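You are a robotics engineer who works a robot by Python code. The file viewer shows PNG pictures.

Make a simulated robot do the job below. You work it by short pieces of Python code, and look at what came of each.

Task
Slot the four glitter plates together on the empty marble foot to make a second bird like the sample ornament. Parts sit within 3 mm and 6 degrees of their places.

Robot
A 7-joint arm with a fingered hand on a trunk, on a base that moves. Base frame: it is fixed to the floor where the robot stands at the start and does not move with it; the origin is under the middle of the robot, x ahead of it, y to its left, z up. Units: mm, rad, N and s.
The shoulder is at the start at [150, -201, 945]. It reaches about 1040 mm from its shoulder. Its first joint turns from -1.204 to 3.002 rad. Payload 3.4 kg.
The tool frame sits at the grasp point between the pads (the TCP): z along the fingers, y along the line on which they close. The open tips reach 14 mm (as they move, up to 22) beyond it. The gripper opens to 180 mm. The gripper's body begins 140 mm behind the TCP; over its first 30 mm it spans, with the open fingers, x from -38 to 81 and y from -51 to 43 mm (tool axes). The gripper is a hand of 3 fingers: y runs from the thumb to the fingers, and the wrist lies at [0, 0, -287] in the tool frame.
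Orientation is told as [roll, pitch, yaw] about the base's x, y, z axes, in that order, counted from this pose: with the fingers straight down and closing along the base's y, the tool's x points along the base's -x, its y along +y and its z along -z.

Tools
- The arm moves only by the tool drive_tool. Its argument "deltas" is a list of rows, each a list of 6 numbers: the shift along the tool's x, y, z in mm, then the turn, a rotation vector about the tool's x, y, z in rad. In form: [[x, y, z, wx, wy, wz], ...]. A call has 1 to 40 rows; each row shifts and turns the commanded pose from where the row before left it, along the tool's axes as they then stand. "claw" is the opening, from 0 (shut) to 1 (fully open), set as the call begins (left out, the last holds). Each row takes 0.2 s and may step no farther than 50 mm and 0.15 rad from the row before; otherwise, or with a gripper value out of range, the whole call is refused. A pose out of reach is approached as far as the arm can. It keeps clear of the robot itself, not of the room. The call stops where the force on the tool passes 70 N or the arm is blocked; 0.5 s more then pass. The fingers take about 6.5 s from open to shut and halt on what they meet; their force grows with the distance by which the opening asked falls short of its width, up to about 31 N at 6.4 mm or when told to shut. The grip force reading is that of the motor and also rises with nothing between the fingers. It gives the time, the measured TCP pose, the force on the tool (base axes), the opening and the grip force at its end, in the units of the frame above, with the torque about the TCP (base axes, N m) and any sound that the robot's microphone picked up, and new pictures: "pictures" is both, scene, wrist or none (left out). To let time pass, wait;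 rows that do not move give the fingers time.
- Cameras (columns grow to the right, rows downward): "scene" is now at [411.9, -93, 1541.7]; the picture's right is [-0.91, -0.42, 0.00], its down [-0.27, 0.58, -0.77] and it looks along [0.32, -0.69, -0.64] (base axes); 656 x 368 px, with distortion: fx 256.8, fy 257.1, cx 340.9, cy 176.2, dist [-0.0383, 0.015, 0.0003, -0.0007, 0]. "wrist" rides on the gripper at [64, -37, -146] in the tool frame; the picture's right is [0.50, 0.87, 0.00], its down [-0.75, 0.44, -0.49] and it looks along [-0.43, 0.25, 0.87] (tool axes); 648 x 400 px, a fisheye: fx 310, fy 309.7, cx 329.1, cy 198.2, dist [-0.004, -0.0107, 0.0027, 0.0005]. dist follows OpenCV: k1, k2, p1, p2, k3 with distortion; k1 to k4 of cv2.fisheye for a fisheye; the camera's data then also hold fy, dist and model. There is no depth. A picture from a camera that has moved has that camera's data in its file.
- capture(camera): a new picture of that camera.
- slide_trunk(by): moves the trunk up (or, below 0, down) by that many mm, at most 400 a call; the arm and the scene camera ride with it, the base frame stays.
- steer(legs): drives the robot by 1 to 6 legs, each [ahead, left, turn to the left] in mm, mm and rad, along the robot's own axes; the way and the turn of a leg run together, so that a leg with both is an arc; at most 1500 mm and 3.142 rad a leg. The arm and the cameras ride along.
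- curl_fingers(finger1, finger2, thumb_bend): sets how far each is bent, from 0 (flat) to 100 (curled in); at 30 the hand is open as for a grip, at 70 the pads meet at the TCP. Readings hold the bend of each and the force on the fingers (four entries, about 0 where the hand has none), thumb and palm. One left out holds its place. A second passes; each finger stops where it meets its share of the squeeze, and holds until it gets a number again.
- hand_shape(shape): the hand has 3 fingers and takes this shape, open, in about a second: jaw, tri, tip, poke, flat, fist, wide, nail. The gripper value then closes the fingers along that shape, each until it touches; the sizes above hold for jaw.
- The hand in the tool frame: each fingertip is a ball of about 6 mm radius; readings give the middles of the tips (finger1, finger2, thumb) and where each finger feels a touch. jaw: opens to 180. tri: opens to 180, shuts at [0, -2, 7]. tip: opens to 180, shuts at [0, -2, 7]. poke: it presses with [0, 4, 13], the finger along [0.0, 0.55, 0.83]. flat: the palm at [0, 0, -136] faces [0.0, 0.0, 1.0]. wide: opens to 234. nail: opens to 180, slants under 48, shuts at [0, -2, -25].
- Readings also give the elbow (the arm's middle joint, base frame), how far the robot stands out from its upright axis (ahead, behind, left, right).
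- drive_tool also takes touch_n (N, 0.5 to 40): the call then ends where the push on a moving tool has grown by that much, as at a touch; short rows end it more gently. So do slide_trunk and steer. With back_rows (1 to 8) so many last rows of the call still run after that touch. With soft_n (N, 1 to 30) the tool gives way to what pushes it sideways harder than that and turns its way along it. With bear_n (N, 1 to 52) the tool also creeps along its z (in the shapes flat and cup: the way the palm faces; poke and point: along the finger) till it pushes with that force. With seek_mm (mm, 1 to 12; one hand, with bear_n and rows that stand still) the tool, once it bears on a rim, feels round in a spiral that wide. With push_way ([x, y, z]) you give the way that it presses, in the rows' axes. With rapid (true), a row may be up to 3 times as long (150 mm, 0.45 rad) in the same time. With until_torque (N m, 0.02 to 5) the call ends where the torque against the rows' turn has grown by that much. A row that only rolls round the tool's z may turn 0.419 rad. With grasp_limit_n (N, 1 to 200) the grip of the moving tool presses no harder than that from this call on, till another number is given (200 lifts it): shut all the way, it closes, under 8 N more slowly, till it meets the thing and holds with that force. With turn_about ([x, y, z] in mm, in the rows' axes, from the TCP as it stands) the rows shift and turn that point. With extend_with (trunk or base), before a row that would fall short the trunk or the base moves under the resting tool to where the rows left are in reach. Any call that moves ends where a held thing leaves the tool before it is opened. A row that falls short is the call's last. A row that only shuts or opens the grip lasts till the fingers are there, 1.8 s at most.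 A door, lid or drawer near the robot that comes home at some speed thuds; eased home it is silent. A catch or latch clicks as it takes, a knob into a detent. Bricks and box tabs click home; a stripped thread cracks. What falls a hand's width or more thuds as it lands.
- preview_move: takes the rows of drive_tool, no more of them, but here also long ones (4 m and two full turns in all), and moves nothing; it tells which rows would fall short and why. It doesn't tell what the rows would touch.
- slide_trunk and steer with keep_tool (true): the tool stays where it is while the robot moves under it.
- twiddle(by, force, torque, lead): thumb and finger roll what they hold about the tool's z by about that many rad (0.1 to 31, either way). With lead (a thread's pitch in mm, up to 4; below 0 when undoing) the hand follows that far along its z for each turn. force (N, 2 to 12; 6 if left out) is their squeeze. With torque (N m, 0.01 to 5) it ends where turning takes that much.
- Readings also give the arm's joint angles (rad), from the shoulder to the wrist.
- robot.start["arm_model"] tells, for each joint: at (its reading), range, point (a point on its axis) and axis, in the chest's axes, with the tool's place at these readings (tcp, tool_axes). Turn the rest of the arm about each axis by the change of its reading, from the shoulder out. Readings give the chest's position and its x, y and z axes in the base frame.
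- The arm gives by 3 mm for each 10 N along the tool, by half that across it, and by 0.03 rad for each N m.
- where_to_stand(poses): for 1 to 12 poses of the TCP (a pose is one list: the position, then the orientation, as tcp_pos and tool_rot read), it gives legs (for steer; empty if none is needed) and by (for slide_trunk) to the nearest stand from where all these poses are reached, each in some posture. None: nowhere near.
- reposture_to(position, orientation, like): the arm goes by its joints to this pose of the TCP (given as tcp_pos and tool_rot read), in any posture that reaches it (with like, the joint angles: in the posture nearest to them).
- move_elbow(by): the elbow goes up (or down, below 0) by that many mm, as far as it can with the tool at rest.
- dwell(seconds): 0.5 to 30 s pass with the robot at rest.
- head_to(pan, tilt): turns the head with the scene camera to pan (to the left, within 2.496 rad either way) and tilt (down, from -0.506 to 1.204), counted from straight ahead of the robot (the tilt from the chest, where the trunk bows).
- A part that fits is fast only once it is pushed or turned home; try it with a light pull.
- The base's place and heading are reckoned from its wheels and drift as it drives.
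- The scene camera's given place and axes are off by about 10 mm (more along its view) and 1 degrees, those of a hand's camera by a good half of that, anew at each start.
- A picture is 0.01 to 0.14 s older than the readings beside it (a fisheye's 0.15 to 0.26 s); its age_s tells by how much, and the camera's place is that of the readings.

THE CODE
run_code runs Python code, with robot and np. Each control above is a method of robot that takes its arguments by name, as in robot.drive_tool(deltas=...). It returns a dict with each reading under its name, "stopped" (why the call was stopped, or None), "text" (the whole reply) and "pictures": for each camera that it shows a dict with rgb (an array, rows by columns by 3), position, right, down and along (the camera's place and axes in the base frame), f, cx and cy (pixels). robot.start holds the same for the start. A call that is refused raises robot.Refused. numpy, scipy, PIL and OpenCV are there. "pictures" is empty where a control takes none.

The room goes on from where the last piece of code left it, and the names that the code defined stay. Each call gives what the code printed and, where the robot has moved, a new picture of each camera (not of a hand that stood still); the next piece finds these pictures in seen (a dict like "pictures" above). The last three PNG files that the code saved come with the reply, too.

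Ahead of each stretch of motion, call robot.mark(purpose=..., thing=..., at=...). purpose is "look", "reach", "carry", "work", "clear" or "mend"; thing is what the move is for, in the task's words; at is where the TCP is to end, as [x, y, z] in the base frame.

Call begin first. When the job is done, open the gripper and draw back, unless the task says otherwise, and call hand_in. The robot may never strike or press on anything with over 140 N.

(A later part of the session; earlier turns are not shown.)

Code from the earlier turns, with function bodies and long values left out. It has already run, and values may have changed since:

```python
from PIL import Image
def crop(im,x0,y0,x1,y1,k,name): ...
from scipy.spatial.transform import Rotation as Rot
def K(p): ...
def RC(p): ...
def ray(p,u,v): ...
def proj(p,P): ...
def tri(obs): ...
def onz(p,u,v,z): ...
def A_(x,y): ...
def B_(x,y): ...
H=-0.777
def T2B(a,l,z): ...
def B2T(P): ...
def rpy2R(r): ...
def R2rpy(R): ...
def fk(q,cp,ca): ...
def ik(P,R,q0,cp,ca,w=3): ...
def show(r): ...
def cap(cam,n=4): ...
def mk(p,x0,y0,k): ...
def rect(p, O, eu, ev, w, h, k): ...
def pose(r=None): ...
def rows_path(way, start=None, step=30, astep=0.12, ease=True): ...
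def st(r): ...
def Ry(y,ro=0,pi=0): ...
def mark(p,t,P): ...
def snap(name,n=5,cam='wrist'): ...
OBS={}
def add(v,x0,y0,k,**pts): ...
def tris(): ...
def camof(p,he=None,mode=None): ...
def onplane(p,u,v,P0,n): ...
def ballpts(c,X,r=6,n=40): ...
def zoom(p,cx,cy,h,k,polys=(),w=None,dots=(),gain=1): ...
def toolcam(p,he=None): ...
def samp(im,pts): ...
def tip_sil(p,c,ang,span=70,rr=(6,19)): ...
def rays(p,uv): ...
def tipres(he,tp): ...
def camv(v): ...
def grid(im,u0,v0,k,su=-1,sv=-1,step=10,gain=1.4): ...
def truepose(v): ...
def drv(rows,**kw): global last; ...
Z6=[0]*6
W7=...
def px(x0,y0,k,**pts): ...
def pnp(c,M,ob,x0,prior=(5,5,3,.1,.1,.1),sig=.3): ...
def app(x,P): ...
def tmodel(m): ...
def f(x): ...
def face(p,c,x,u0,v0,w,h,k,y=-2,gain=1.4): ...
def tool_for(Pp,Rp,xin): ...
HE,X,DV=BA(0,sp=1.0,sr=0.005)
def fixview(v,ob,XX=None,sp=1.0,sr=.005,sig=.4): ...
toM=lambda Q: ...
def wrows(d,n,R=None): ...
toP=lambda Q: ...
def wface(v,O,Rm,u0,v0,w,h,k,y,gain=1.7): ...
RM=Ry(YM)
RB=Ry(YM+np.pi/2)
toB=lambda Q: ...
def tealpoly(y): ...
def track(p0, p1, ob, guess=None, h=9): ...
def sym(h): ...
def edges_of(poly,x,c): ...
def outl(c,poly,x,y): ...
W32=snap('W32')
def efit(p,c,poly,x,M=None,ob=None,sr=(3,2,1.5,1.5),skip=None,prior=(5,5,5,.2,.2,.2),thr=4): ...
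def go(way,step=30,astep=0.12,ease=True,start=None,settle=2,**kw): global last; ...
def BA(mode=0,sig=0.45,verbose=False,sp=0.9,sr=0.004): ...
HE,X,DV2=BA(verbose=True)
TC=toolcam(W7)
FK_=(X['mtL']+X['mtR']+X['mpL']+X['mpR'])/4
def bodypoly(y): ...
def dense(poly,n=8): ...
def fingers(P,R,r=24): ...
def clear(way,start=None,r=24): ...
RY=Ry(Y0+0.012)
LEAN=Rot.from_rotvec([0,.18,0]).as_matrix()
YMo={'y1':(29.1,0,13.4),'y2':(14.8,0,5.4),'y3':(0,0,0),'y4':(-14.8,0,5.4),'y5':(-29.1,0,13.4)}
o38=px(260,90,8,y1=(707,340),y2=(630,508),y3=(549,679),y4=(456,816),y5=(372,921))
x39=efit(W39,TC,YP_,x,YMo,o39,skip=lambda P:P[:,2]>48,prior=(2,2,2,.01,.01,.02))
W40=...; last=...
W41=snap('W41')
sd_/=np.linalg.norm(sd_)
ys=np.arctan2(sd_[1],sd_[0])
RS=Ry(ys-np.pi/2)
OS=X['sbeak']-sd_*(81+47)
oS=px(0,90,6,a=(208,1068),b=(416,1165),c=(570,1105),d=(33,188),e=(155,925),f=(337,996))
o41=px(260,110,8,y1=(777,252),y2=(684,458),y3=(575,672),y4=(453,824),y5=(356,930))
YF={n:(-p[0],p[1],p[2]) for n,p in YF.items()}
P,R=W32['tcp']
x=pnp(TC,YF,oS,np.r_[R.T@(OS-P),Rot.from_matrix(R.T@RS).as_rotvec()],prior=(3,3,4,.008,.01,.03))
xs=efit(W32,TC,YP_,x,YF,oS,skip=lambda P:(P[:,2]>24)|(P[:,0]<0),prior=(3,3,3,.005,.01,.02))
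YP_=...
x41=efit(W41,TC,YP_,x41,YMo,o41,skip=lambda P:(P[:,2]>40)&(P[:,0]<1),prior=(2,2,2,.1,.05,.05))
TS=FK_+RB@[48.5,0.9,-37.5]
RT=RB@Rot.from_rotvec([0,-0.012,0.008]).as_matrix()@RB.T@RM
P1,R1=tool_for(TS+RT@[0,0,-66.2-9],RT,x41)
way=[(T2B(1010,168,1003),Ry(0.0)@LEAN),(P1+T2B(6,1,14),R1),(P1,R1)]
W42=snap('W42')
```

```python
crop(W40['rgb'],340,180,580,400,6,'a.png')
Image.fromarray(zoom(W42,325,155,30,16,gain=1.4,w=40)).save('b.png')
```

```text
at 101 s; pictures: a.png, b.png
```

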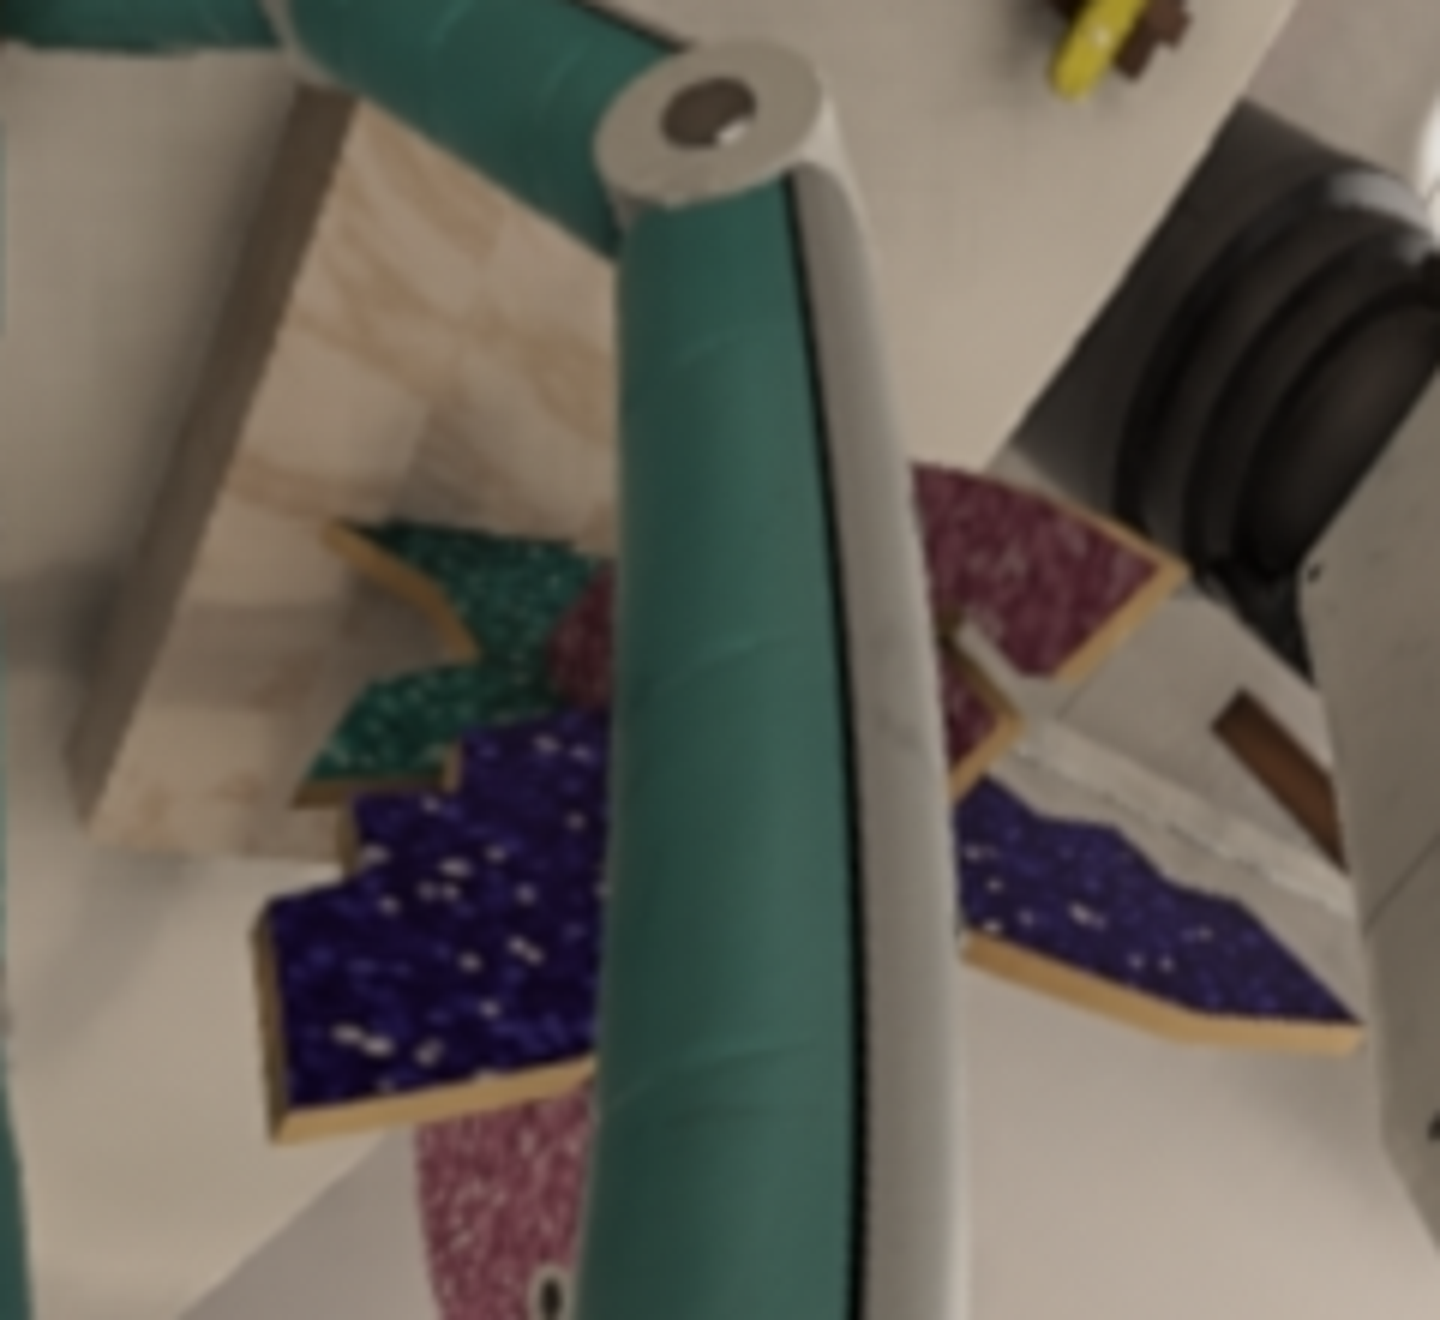

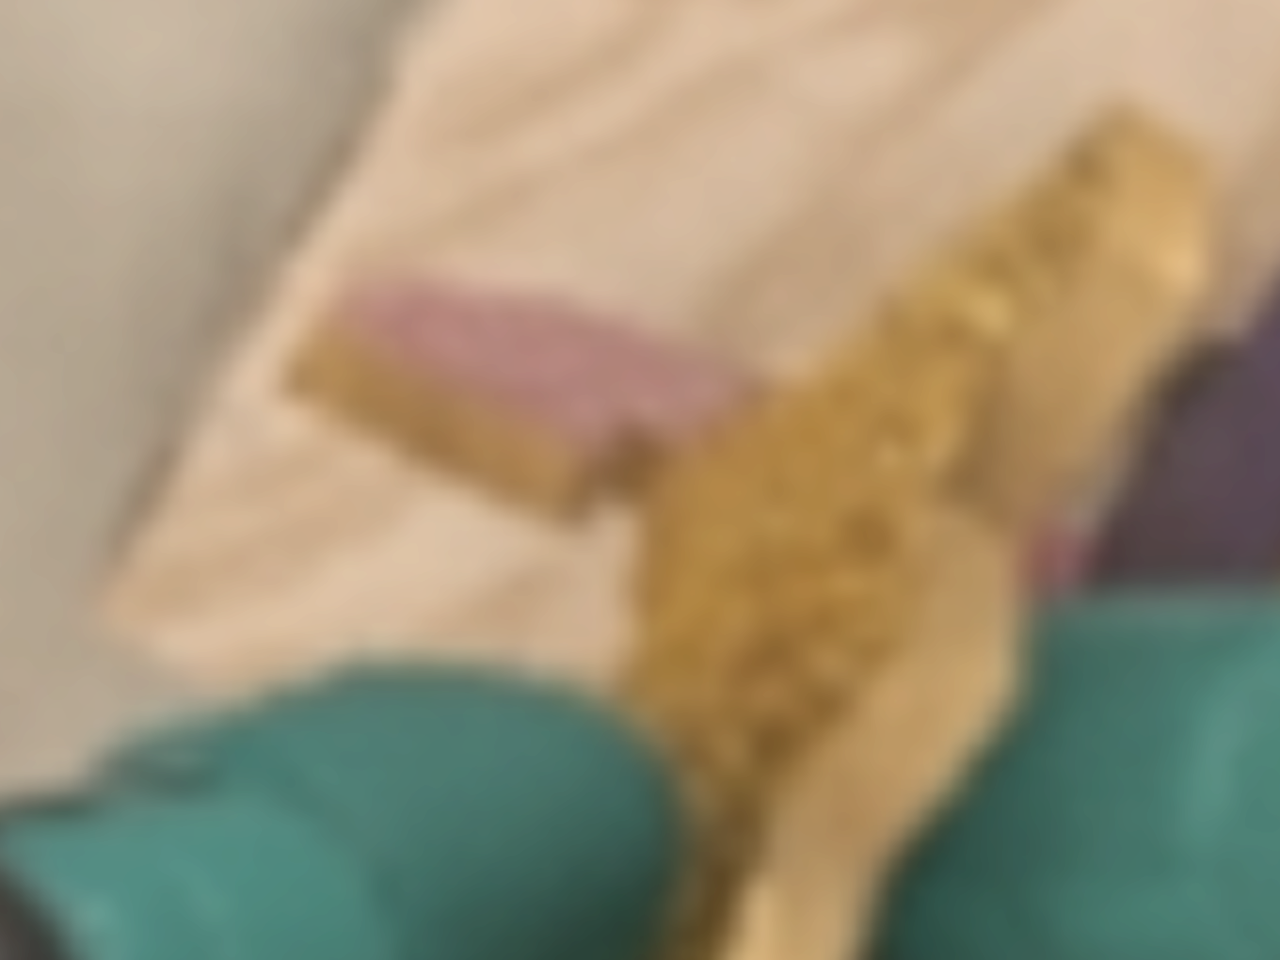

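```python
add('W37',255,0,6,ctail=(132,455),ctsA=(306,548),ctsB=(362,574),cwsA=(613,707),cwR=(1162,77),cwL=(259,1432),mNR=(468,157),mFR=(178,661),mNL=(1183,627),ctL=(540,1039))
add('W38',380,40,4,cwR=(630,1101),ceye=(152,1261),cbeak=(82,1343))
for n,uv in dict(o38,**px(260,90,8,rackFR=(833,286))).items():OBS[n]['W38']=uv
add('W40',340,180,6,ctail=(1177,565),ctsA=(1064,682),ctsB=(1018,720),cwR=(1359,1040),cwL=(281,1128),mFL=(85,841),mfL=(327,529),ctL=(298,796),ceye=(551,1299));add('W40',260,110,8,rackFR=(929,161))
add('W41',330,120,6,cwL=(101,686),cbeak=(283,1143),ceye=(350,1010),mFR=(209,221),cwsA=(516,668));add('W41',260,110,8,rackFR=(712,34))
add('W42',245,80,6,cwR=(1015,150),cbeak=(1179,872),mNR=(500,115),mFR=(274,501),mNL=(1040,455),mFL=(812,795),rackFR=(30,503));add('W42',285,125,16,ctail=(303,350),ctsA=(585,497))
HE,X,DV2=BA(verbose=True);DV.update(DV2);TC=toolcam(W7)
FK_=(X['mtL']+X['mtR']+X['mpL']+X['mpR'])/4;FK_[2]=(X['mpL'][2]+X['mpR'][2])/2;print(B2T(FK_))
for n in('ctail','ctsA','ctsB','cwsA','cwR','cwL','ceye','cbeak','ctL','mFR','mNR','mNL','mFL'):print(n,B2T(X[n]).round(1),toB(X[n]).round(1),tri([(camv(v),*uv) for v,uv in OBS[n].items()])[1])
o42=track(W41,W42,o41,h=6)
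x42=efit(W42,TC,YP_,x41,YMo,o41,skip=lambda P:(P[:,2]>40)&(P[:,0]<1),prior=(2,2,2,.1,.05,.05),sr=(1.5,1.5))
x41=efit(W41,TC,YP_,x41,YMo,o41,skip=lambda P:(P[:,2]>40)&(P[:,0]<1),prior=(2,2,2,.1,.05,.05),sr=(1.5,1.5))
P,R=truepose('W42')
for x in(x41,x42):print('rot',Rot.from_matrix(RM.T@R@Rot.from_rotvec(x[3:]).as_matrix()).as_rotvec(),'mouth',toB(P+R@app(x,[0,0,66.2])))
```

```text
cost 181.8 he [ 4.378 -3.337 -5.409] [  2.156   9.135 -11.326]
  W1 [-0.8  0.1  0.1] [0.7 1.4 3.3] rms 0.52
  W2 [-0.8  0.2 -0.9] [-0.2 -0.9  0.7] rms 0.46
  W3 [-0.7 -0.5 -1.7] [ 3.   6.7 -6.7] rms 0.42
  W4 [-2.4 -2.3  1. ] [ -1.7   0.5 -18.6] rms 0.36
  W5 [-0.9 -1.2  2.6] [ 1.  -1.3 -2.2] rms 0.33
  W6 [-0.1  0.8  1.6] [1.5 0.2 0.4] rms 0.32
  W7 [ 0.6  0.5 -1. ] [-1.2 -0.3 -1.1] rms 0.15
  W9 [-0.2  0.3  0.7] [ 1.2 -0.4 -2.1] rms 0.3
  W10 [ 0.6 -0.5  1. ] [-2.1  2.6  0.9] rms 0.39
  W14 [ 0.6 -1.4 -1.1] [-4.   0.1  4.2] rms 0.34
  W15 [-2.7 -1.4  0.7] [-0.4  2.2 -5.1] rms 0.29
  W16 [0.6 0.  2.6] [1.4 0.4 2.1] rms 0.22
  W19 [ 0.1 -0.1  0.3] [ 0.9 -3.4 -1.4] rms 0.22
  W28 [ 1.  -0.5 -0.4] [ 2.1 -2.2  2.1] rms 0.17
  W29 [-2.5 -1.2  3.4] [-0.1  2.3 -3.7] rms 0.45
  W33 [ 4.1  0.2 -8.3] [ 0.1  2.3 -3.6] rms 0.46
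  W34 [0.5 0.9 1.2] [ 2.  -1.4 -1.1] rms 0.36
  W37 [-0.5 -0.7 -1.7] [-2.1 -2.2  1.5] rms 0.27
  W38 [ 0.6 -0.1  0.8] [ 2.5  3.9 -0.1] rms 0.25
  W40 [-0.7 -0.6 -0.2] [ 0.6 -2.6  2.3] rms 0.28
  W41 [ 0.3  0.3 -2.6] [-0.6 -0.7 -3. ] rms 0.27
  W42 [0.4 1.  0.4] [-1.4 -0.5  1.6] rms 0.22
[943.646 214.588 882.577]
ctail [961.9 150.1 925.8] [ 67.    1.7 -43.3] [0.2, 0.1, 0.1]
ctsA [957.8 165.1 921.1] [ 51.5   1.1 -38.6] [0.4, 0.4, 0.1]
ctsB [956.5 170.4 918.9] [ 46.    0.8 -36.4] [0.0, 0.0]
cwsA [949.  193.7 916.4] [ 21.5   1.1 -33.9] [0.2, 0.2]
cwR [883.1 178.3 938.4] [ 16.7  68.6 -55.9] [0.2, 0.2, 0.4, 0.4]
cwL [1013.   217.4  938.7] [ 17.9 -67.  -56.2] [0.1, 0.1, 0.1]
ceye [932.3 258.7 913.3] [-45.5  -2.2 -30.7] [0.1, 0.0, 0.1]
cbeak [921.  291.8 906.5] [-80.5  -1.3 -23.9] [0.4, 0.5, 0.2]
ctL [985.3 226.8 877.4] [  0.7 -43.4   5.1] [0.2, 0.2]
mFR [999.  169.1 819.4] [ 59.8 -39.3  63.2] [1.4, 1.3, 0.5, 0.1, 0.2, 0.3, 0.4, 0.6, 0.1, 1.0, 0.2, 1.4, 0.4, 0.4, 0.3, 0.5]
mNR [922.5 145.1 818. ] [60.  40.8 64.6] [0.1, 0.3, 0.6, 1.2, 0.8, 0.3, 0.2, 0.4, 1.2, 0.5, 0.1, 0.4, 0.2]
mNL [887.6 259.8 818.4] [-59.9  40.1  64.2] [0.5, 0.1, 0.8, 0.9, 0.5, 0.4, 0.7, 0.2, 0.5]
mFL [964.  283.5 818.6] [-59.7 -39.9  64. ] [0.3, 0.9, 0.3, 0.3, 0.1, 0.3, 0.5, 0.3, 0.1, 0.7, 0.1, 0.1, 0.3]
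y1 [-0.25 -1.75] 0.61; y2 [-0.5  0.5] 0.93; y3 [-0.5  -0.25] 0.9; y4 [-0.25  0.  ] 0.95; y5 [-1. -7.] 0.29; 
efit [ 4.164 -0.795 -9.764 -0.022 -0.161  0.011] n 88 rms px 0.41 sd [0.274 0.191 0.691 0.003 0.008 0.002]
efit [ 4.181 -0.692 -9.623 -0.016 -0.168  0.013] n 97 rms px 0.36 sd [0.285 0.202 0.732 0.003 0.008 0.002]
rot [-0.005 -0.002  0.008] mouth [ 48.578  -1.019 -47.354]
rot [-0.011  0.005  0.006] mouth [ 48.301  -0.598 -47.495]
at 101 s; pictures: none, as the robot has not moved
```

```python
TS=FK_+RB@[48.6,1.0,-37.5];RT=RB@Rot.from_rotvec([0,-0.012,0.012]).as_matrix()@RB.T@RM
xy=(x41+x42)/2
P1,R1=tool_for(TS+RT@[0,0,-66.2-2.5],RT,xy)
go([(P1,R1)],start=truepose('W42'),step=4,astep=.05)
W43=snap('W43')
sc42={n:OBS[n]['W42'] for n in('ctail','cwR','mNR','mFR','mNL','rackFR')}
DV['W43']=np.zeros(6);sc43=track(W42,W43,sc42,{n:proj(camv('W43'),X[n])[0] for n in sc42},h=6);fixview('W43',sc43,sp=1.5)
track(W42,W43,{n:o41[n] for n in('y2','y3','y4')},h=6)
P,R=truepose('W43');e=RT.T@(P+R@app(xy,[0,0,66.2])-TS);print(e,Rot.from_matrix(RT.T@R@Rot.from_rotvec(xy[3:]).as_matrix()).as_rotvec())
q=camv('W43');RBd=RT@RM.T@RB
def tailpoly(y):return TS+np.array([[18.2,y,-6.8],[3.2,y,-1.2],[2.3,y,2],[2.3,y,14.5],[-2.3,y,14.5],[-2.3,y,3.5],[-3.2,y,1.2]])@RBd.T
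Image.fromarray(np.hstack([zoom(W43,325,155,28,14,gain=1.4),zoom(W43,325,155,28,14,[proj(q,tailpoly(-2)),proj(q,tailpoly(2)),outl(TC,YP_,xy,-2)],gain=1.4)])).save('a.png')
```

```text
stop: None t 102.1 T [959.3 168.4 979. ] rot [-0.007, 0.169, -0.48] F [ 0.5 -0.1 -0.4] M [ 0.    0.   -0.01] w 0.7 ff 7.0 [3.6, 3.4, 0.1, 0.0, 7.0, 0.1] tips [[9.0, 6.8, 6.8], [-10.3, 6.6, 7.2], [0.0, -7.8, 7.0]] q [2.819, 0.278, -1.71, 1.651, -0.665, 1.707, 2.615]
ctail [-1.25  1.25] 0.94; cwR [-0.5   1.75] 0.98; mNR [-0.25  1.25] 0.95; mFR [-1.25 -1.5 ] 0.66; mNL [-0.75  2.  ] 0.95; rackFR [-1.   0.5] 0.99; 
W43 [-1.261  0.067 -0.238] [ 0.382 -1.731  9.356] [ 0.1 -0.3 -0.1  0.2 -0.1 -0.6  0.3  1.8 -0.1 -0.5  0.  -0.6]
y2 [-0.25  0.5 ] 0.99; y3 [0. 0.] 1.0; y4 [ 0.25 -0.25] 0.98; 
[ 1.625  0.359 -2.743] [ 0.001  0.003 -0.005]
at 102 s; pictures: scene, wrist, a.png
```

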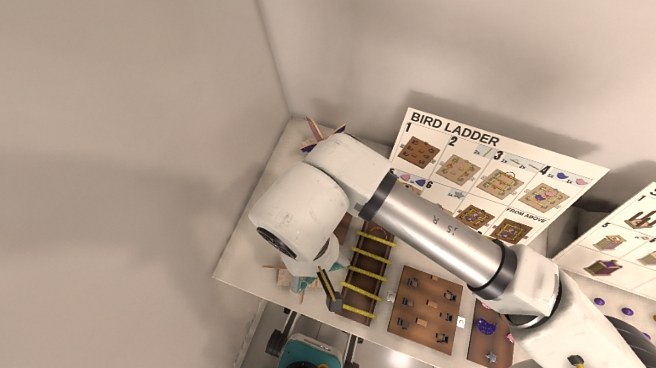

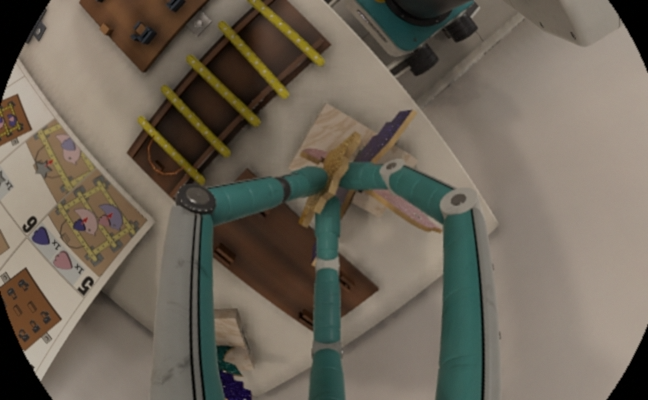

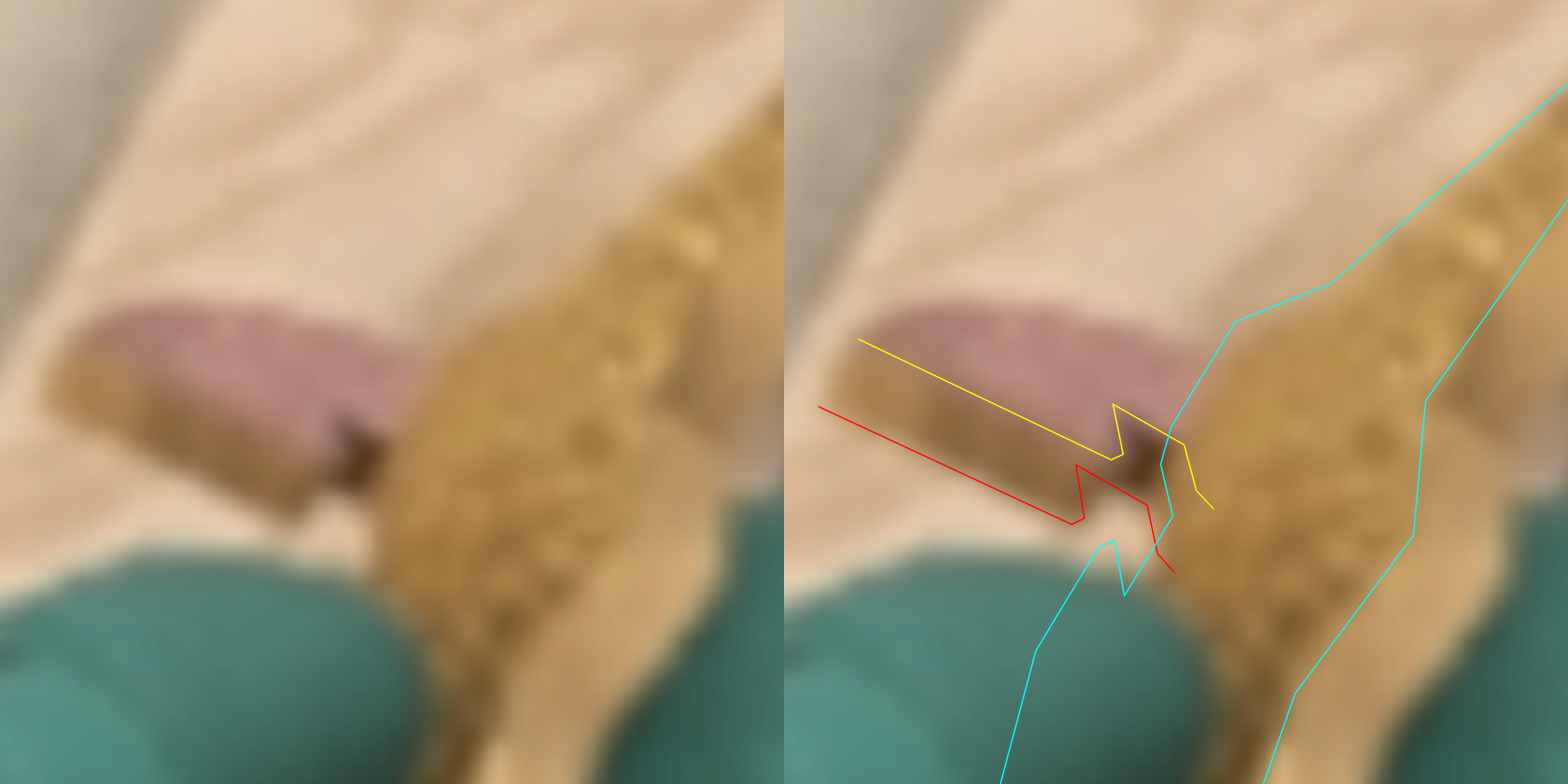

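```python
mark('work','yellow glitter plate (tail)',pose()[0]+[0,0,-32])
dn=RT[:,2]
drv(wrows(RT@[-1.3,-.3,.5],1)+wrows(dn*9,6)+[Z6],touch_n=2.0)
W44=snap('W44');t_=track(W43,W44,{n:o41[n] for n in('y2','y3','y4')},h=6)
mv=max(np.abs(np.array(t_[n])-o41[n]).max() for n in t_)
if not last['stopped'] and mv<1.3:
    drv(wrows(dn*18,6)+wrows(dn*6,4)+[Z6]*2,touch_n=2.5)
    W45=snap('W45');print(last.get('mean force'),last.get('touch'));track(W43,W45,{n:o41[n] for n in('y2','y3','y4')},h=6)
    Image.fromarray(zoom(W45,355,180,100,6,gain=1.4,w=110)).save('b.png')
Image.fromarray(zoom(W44,325,155,28,14,gain=1.4)).save('a.png')
```

```text
stop: None t 104.0 T [960.5 168.9 969.8] rot [-0.008, 0.168, -0.483] F [-0.4  0.7  0.8] M [-0.01  0.    0.03] w 0.7 ff 7.6 [3.6, 3.4, 0.0, 0.1, 7.0, 0.0] tips [[9.0, 6.8, 6.8], [-10.3, 6.6, 7.2], [0.0, -7.8, 7.0]] q [2.808, 0.279, -1.716, 1.663, -0.675, 1.691, 2.618]
y2 [0. 0.] 1.0; y3 [0.25 0.25] 0.92; y4 [0. 0.] 1.0; 
stop: None t 106.7 T [958.5 168.5 944.5] rot [-0.008, 0.168, -0.483] F [ 0.8 -0.4  2.4] M [-0.01 -0.03 -0.01] w 0.7 ff 7.0 [3.4, 3.3, 0.0, 0.1, 7.6, 0.0] tips [[9.0, 6.8, 6.8], [-10.4, 4.6, 7.1], [0.0, -7.8, 7.0]] q [2.782, 0.283, -1.73, 1.71, -0.702, 1.644, 2.634]
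[-0.5, -0.19, 1.32] [[9.5, 1.5, 6.8], [-9.8, 1.5, 7.6], [0.3, -3.1, 6.5]]
y2 [-0.25  0.75] 0.98; y3 [0.25 0.5 ] 0.95; y4 [0.25 0.25] 0.98;
at 107 s; pictures: scene, wrist, b.png, a.png
```

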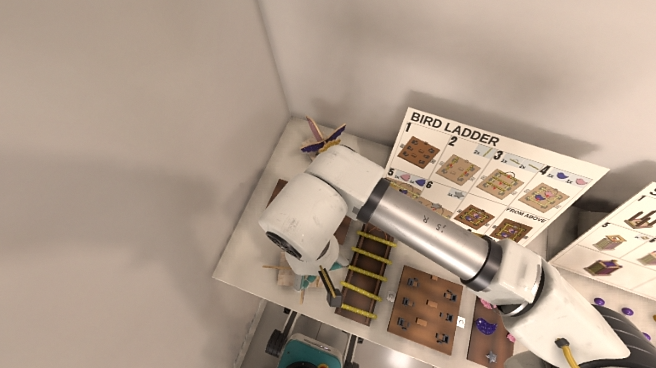

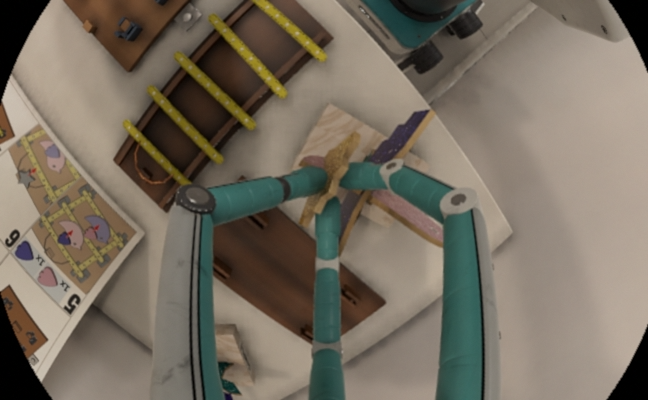

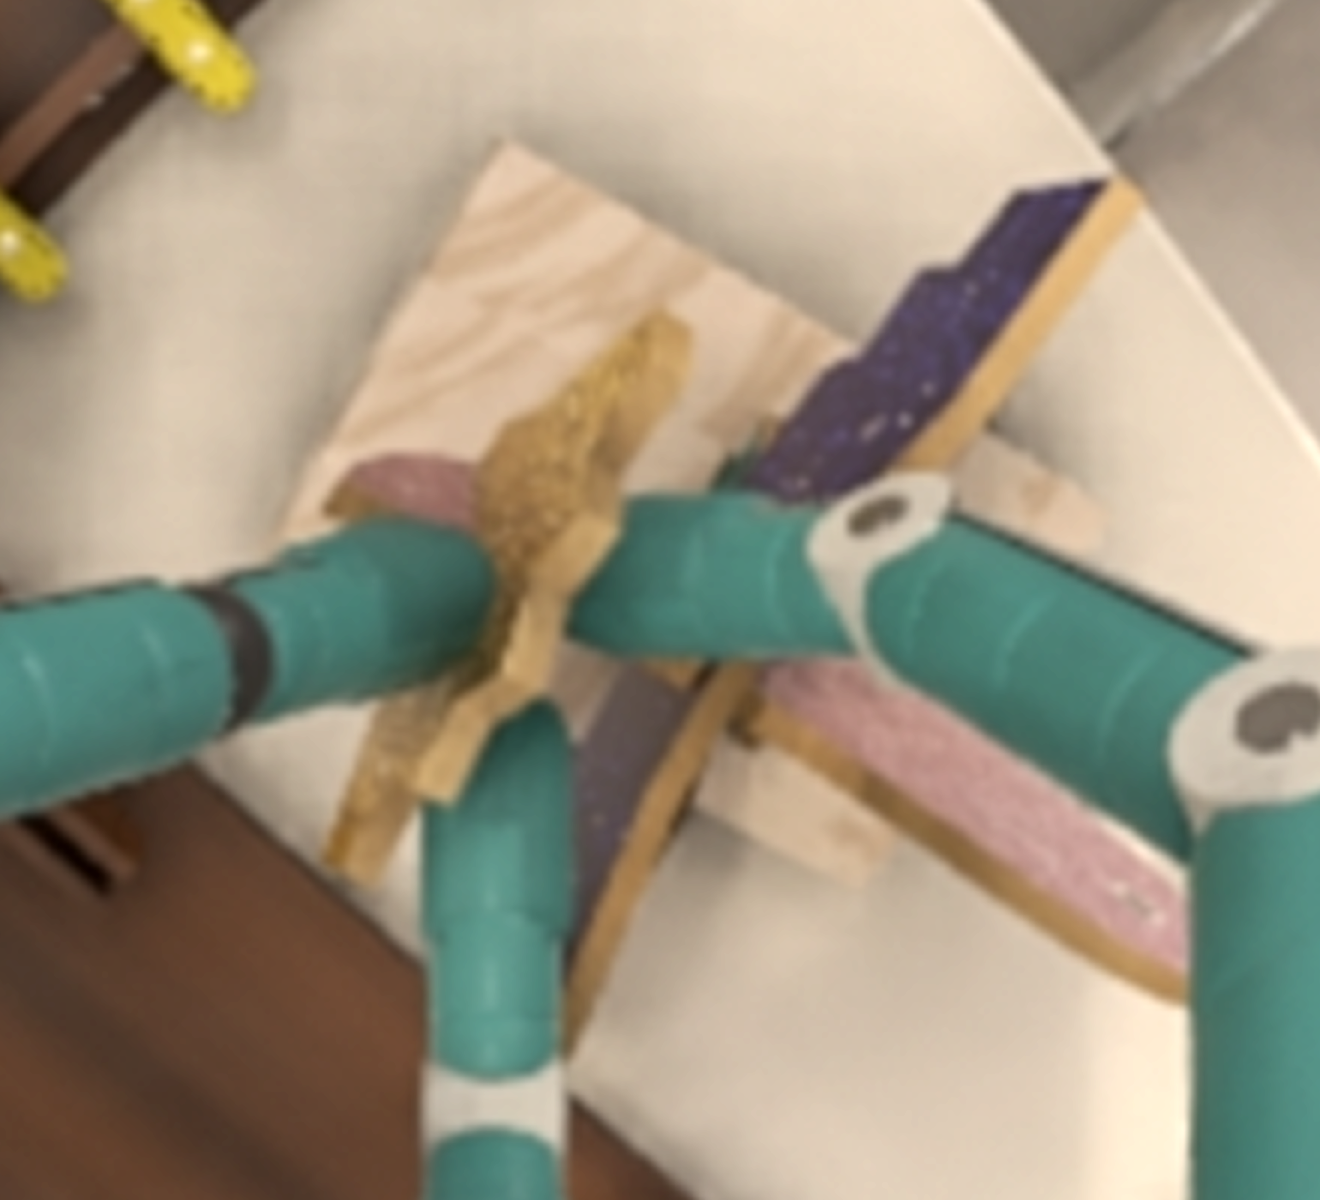

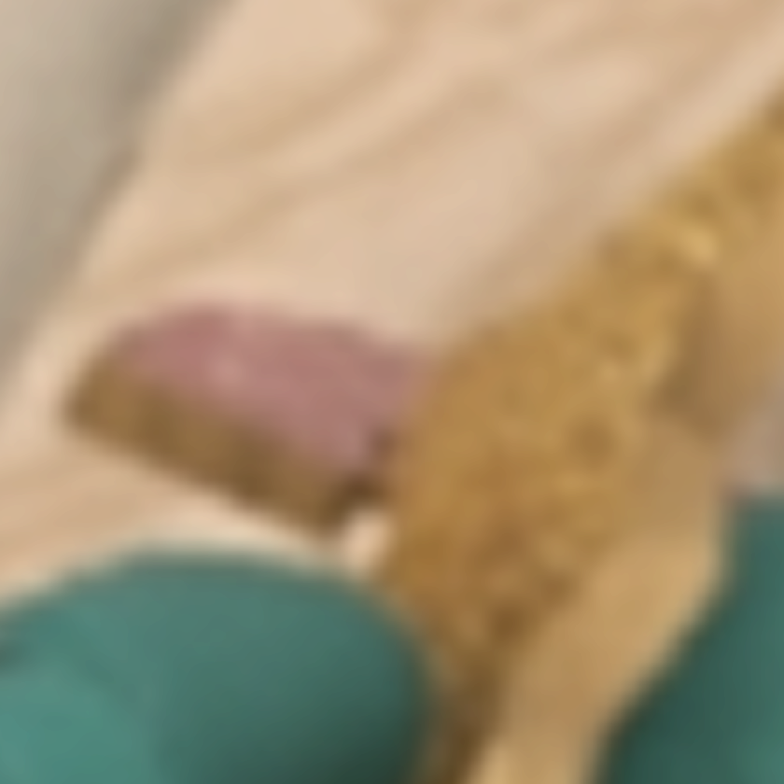

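```python
P,R=pose();mark('clear','yellow glitter plate (tail)',P+[0,0,60])
last=robot.curl_fingers(finger1=62.5,finger2=62.5,thumb_bend=64);st(last);print(last.get('touch'))
W46=snap('W46')
if not last.get('touch'):
    go([(P+[0,0,60],R)],start=(P,R),step=14)
    W47=snap('W47')
    Image.fromarray(zoom(W47,355,165,100,6,gain=1.4,w=110)).save('b.png')
Image.fromarray(zoom(W46,355,195,110,6,gain=1.4,w=110)).save('a.png')
```

```text
stop: None t 107.6 T [958.9 169.4 943.9] rot [-0.008, 0.168, -0.483] F [-0.  -0.4  0.5] M [-0.01  0.    0.03] w 23.5 ff 0.0 [0.1, 0.0, 0.0, 0.0, 0.1, 0.0] tips [[21.3, 11.5, 7.0], [-20.9, 12.4, 7.0], [-0.2, -20.3, 6.6]] q [2.782, 0.283, -1.73, 1.712, -0.703, 1.642, 2.635]
None
stop: None t 109.5 T [ 960.4  169.2 1004.8] rot [-0.007, 0.171, -0.479] F [ 0.9 -0.2  0.3] M [-0.01  0.01  0.  ] w 23.5 ff 0.0 [0.0, 0.1, 0.0, 0.1, 0.0, 0.0] tips [[21.3, 11.5, 7.0], [-19.9, 11.8, 8.3], [-0.2, -20.3, 6.6]] q [2.838, 0.265, -1.689, 1.583, -0.646, 1.768, 2.601]
at 110 s; pictures: scene, wrist, b.png, a.png
```

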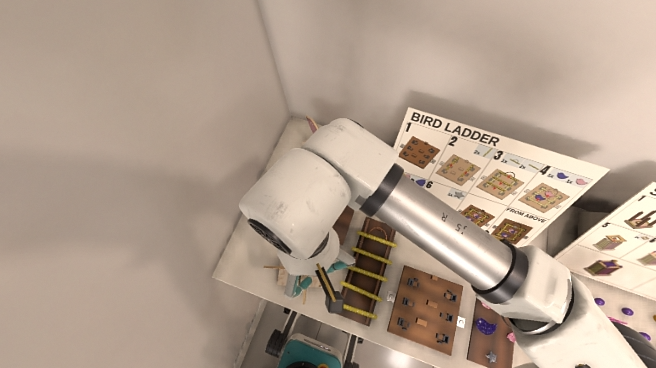

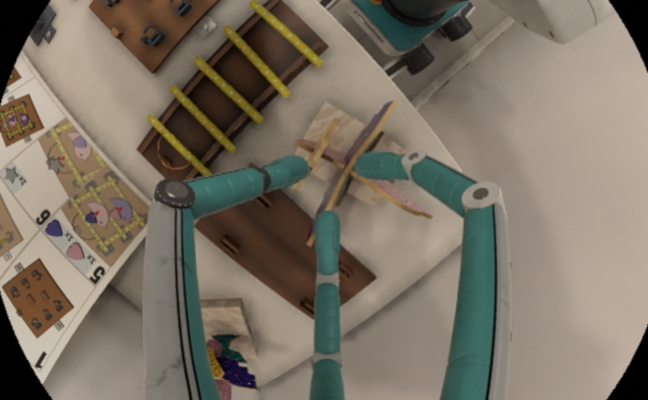

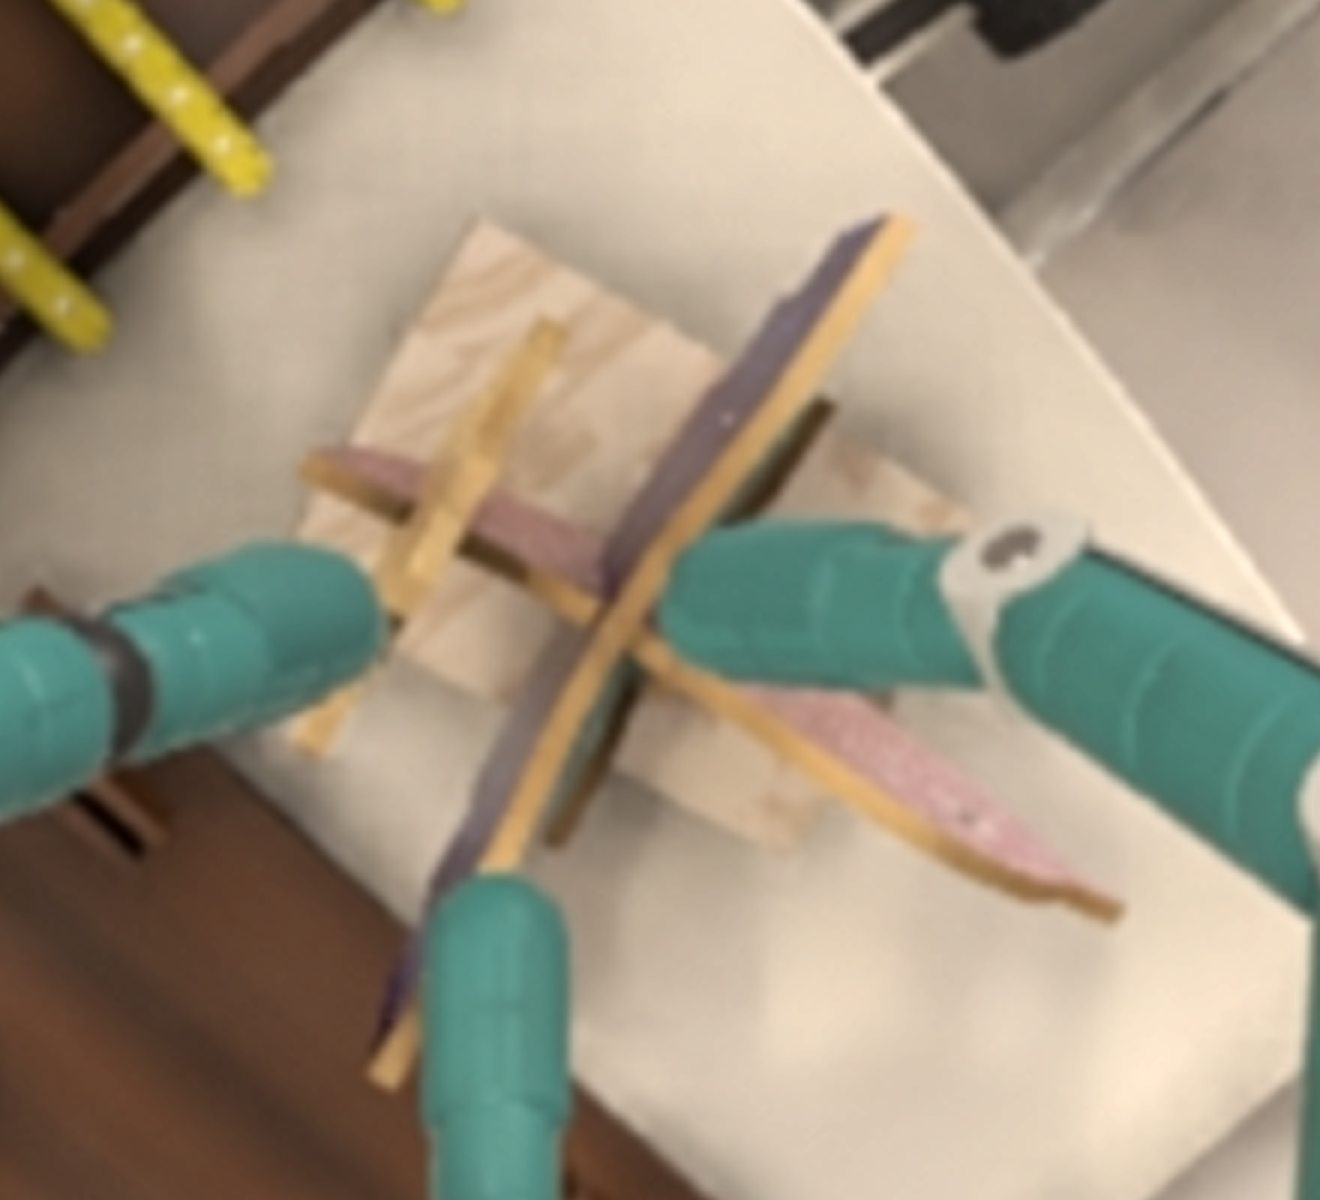

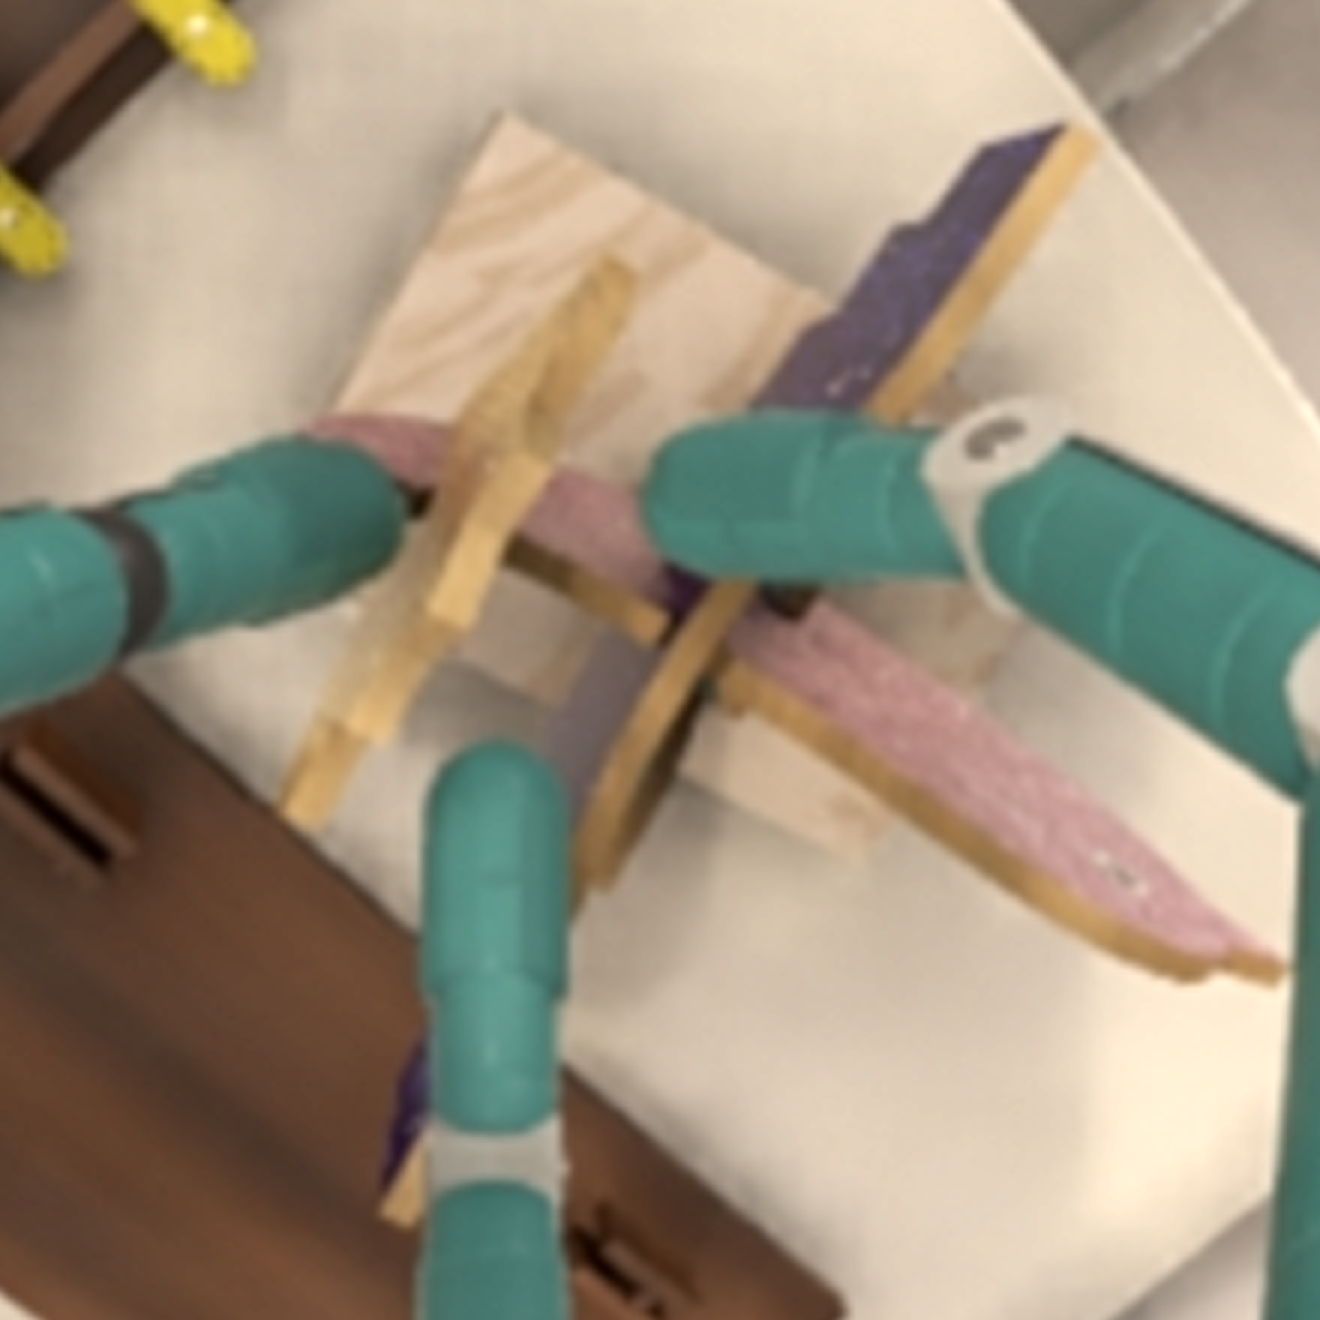

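```python
Pe=T2B(985,30,1010);mark('clear','finished bird',Pe)
way=[(Pe,Ry(H+0.5))];print(robot.preview_move(deltas=rows_path(way))['text'])
go(way,step=22,claw=1.0,settle=3)
W48=snap('W48');S6=cap('scene',6)
crop(W48['rgb'],230,90,530,400,5,'a.png');crop(S6['rgb'],230,100,390,310,6,'b.png')
```

```text
every row is in reach
fingertips at the last pose, as now bent (base frame): [[705.0, -652.0, 1002.0], [745.0, -663.0, 1001.0], [716.0, -688.0, 1002.0]]
stop: None t 112.0 T [ 983.4   27.3 1009.6] rot [0.005, -0.003, -0.28] F [0.4 0.6 0. ] M [ 0.04 -0.04  0.  ] w 179.2 ff 0.1 [0.0, 0.1, 0.1, 0.0, 0.1, 0.0] tips [[83.6, 47.6, 7.3], [-84.0, 48.1, 6.6], [-0.3, -95.8, 7.0]] q [2.838, 0.656, -1.616, 1.808, -0.822, 1.836, 2.311]
at 112 s; pictures: scene, wrist, a.png, b.png
```

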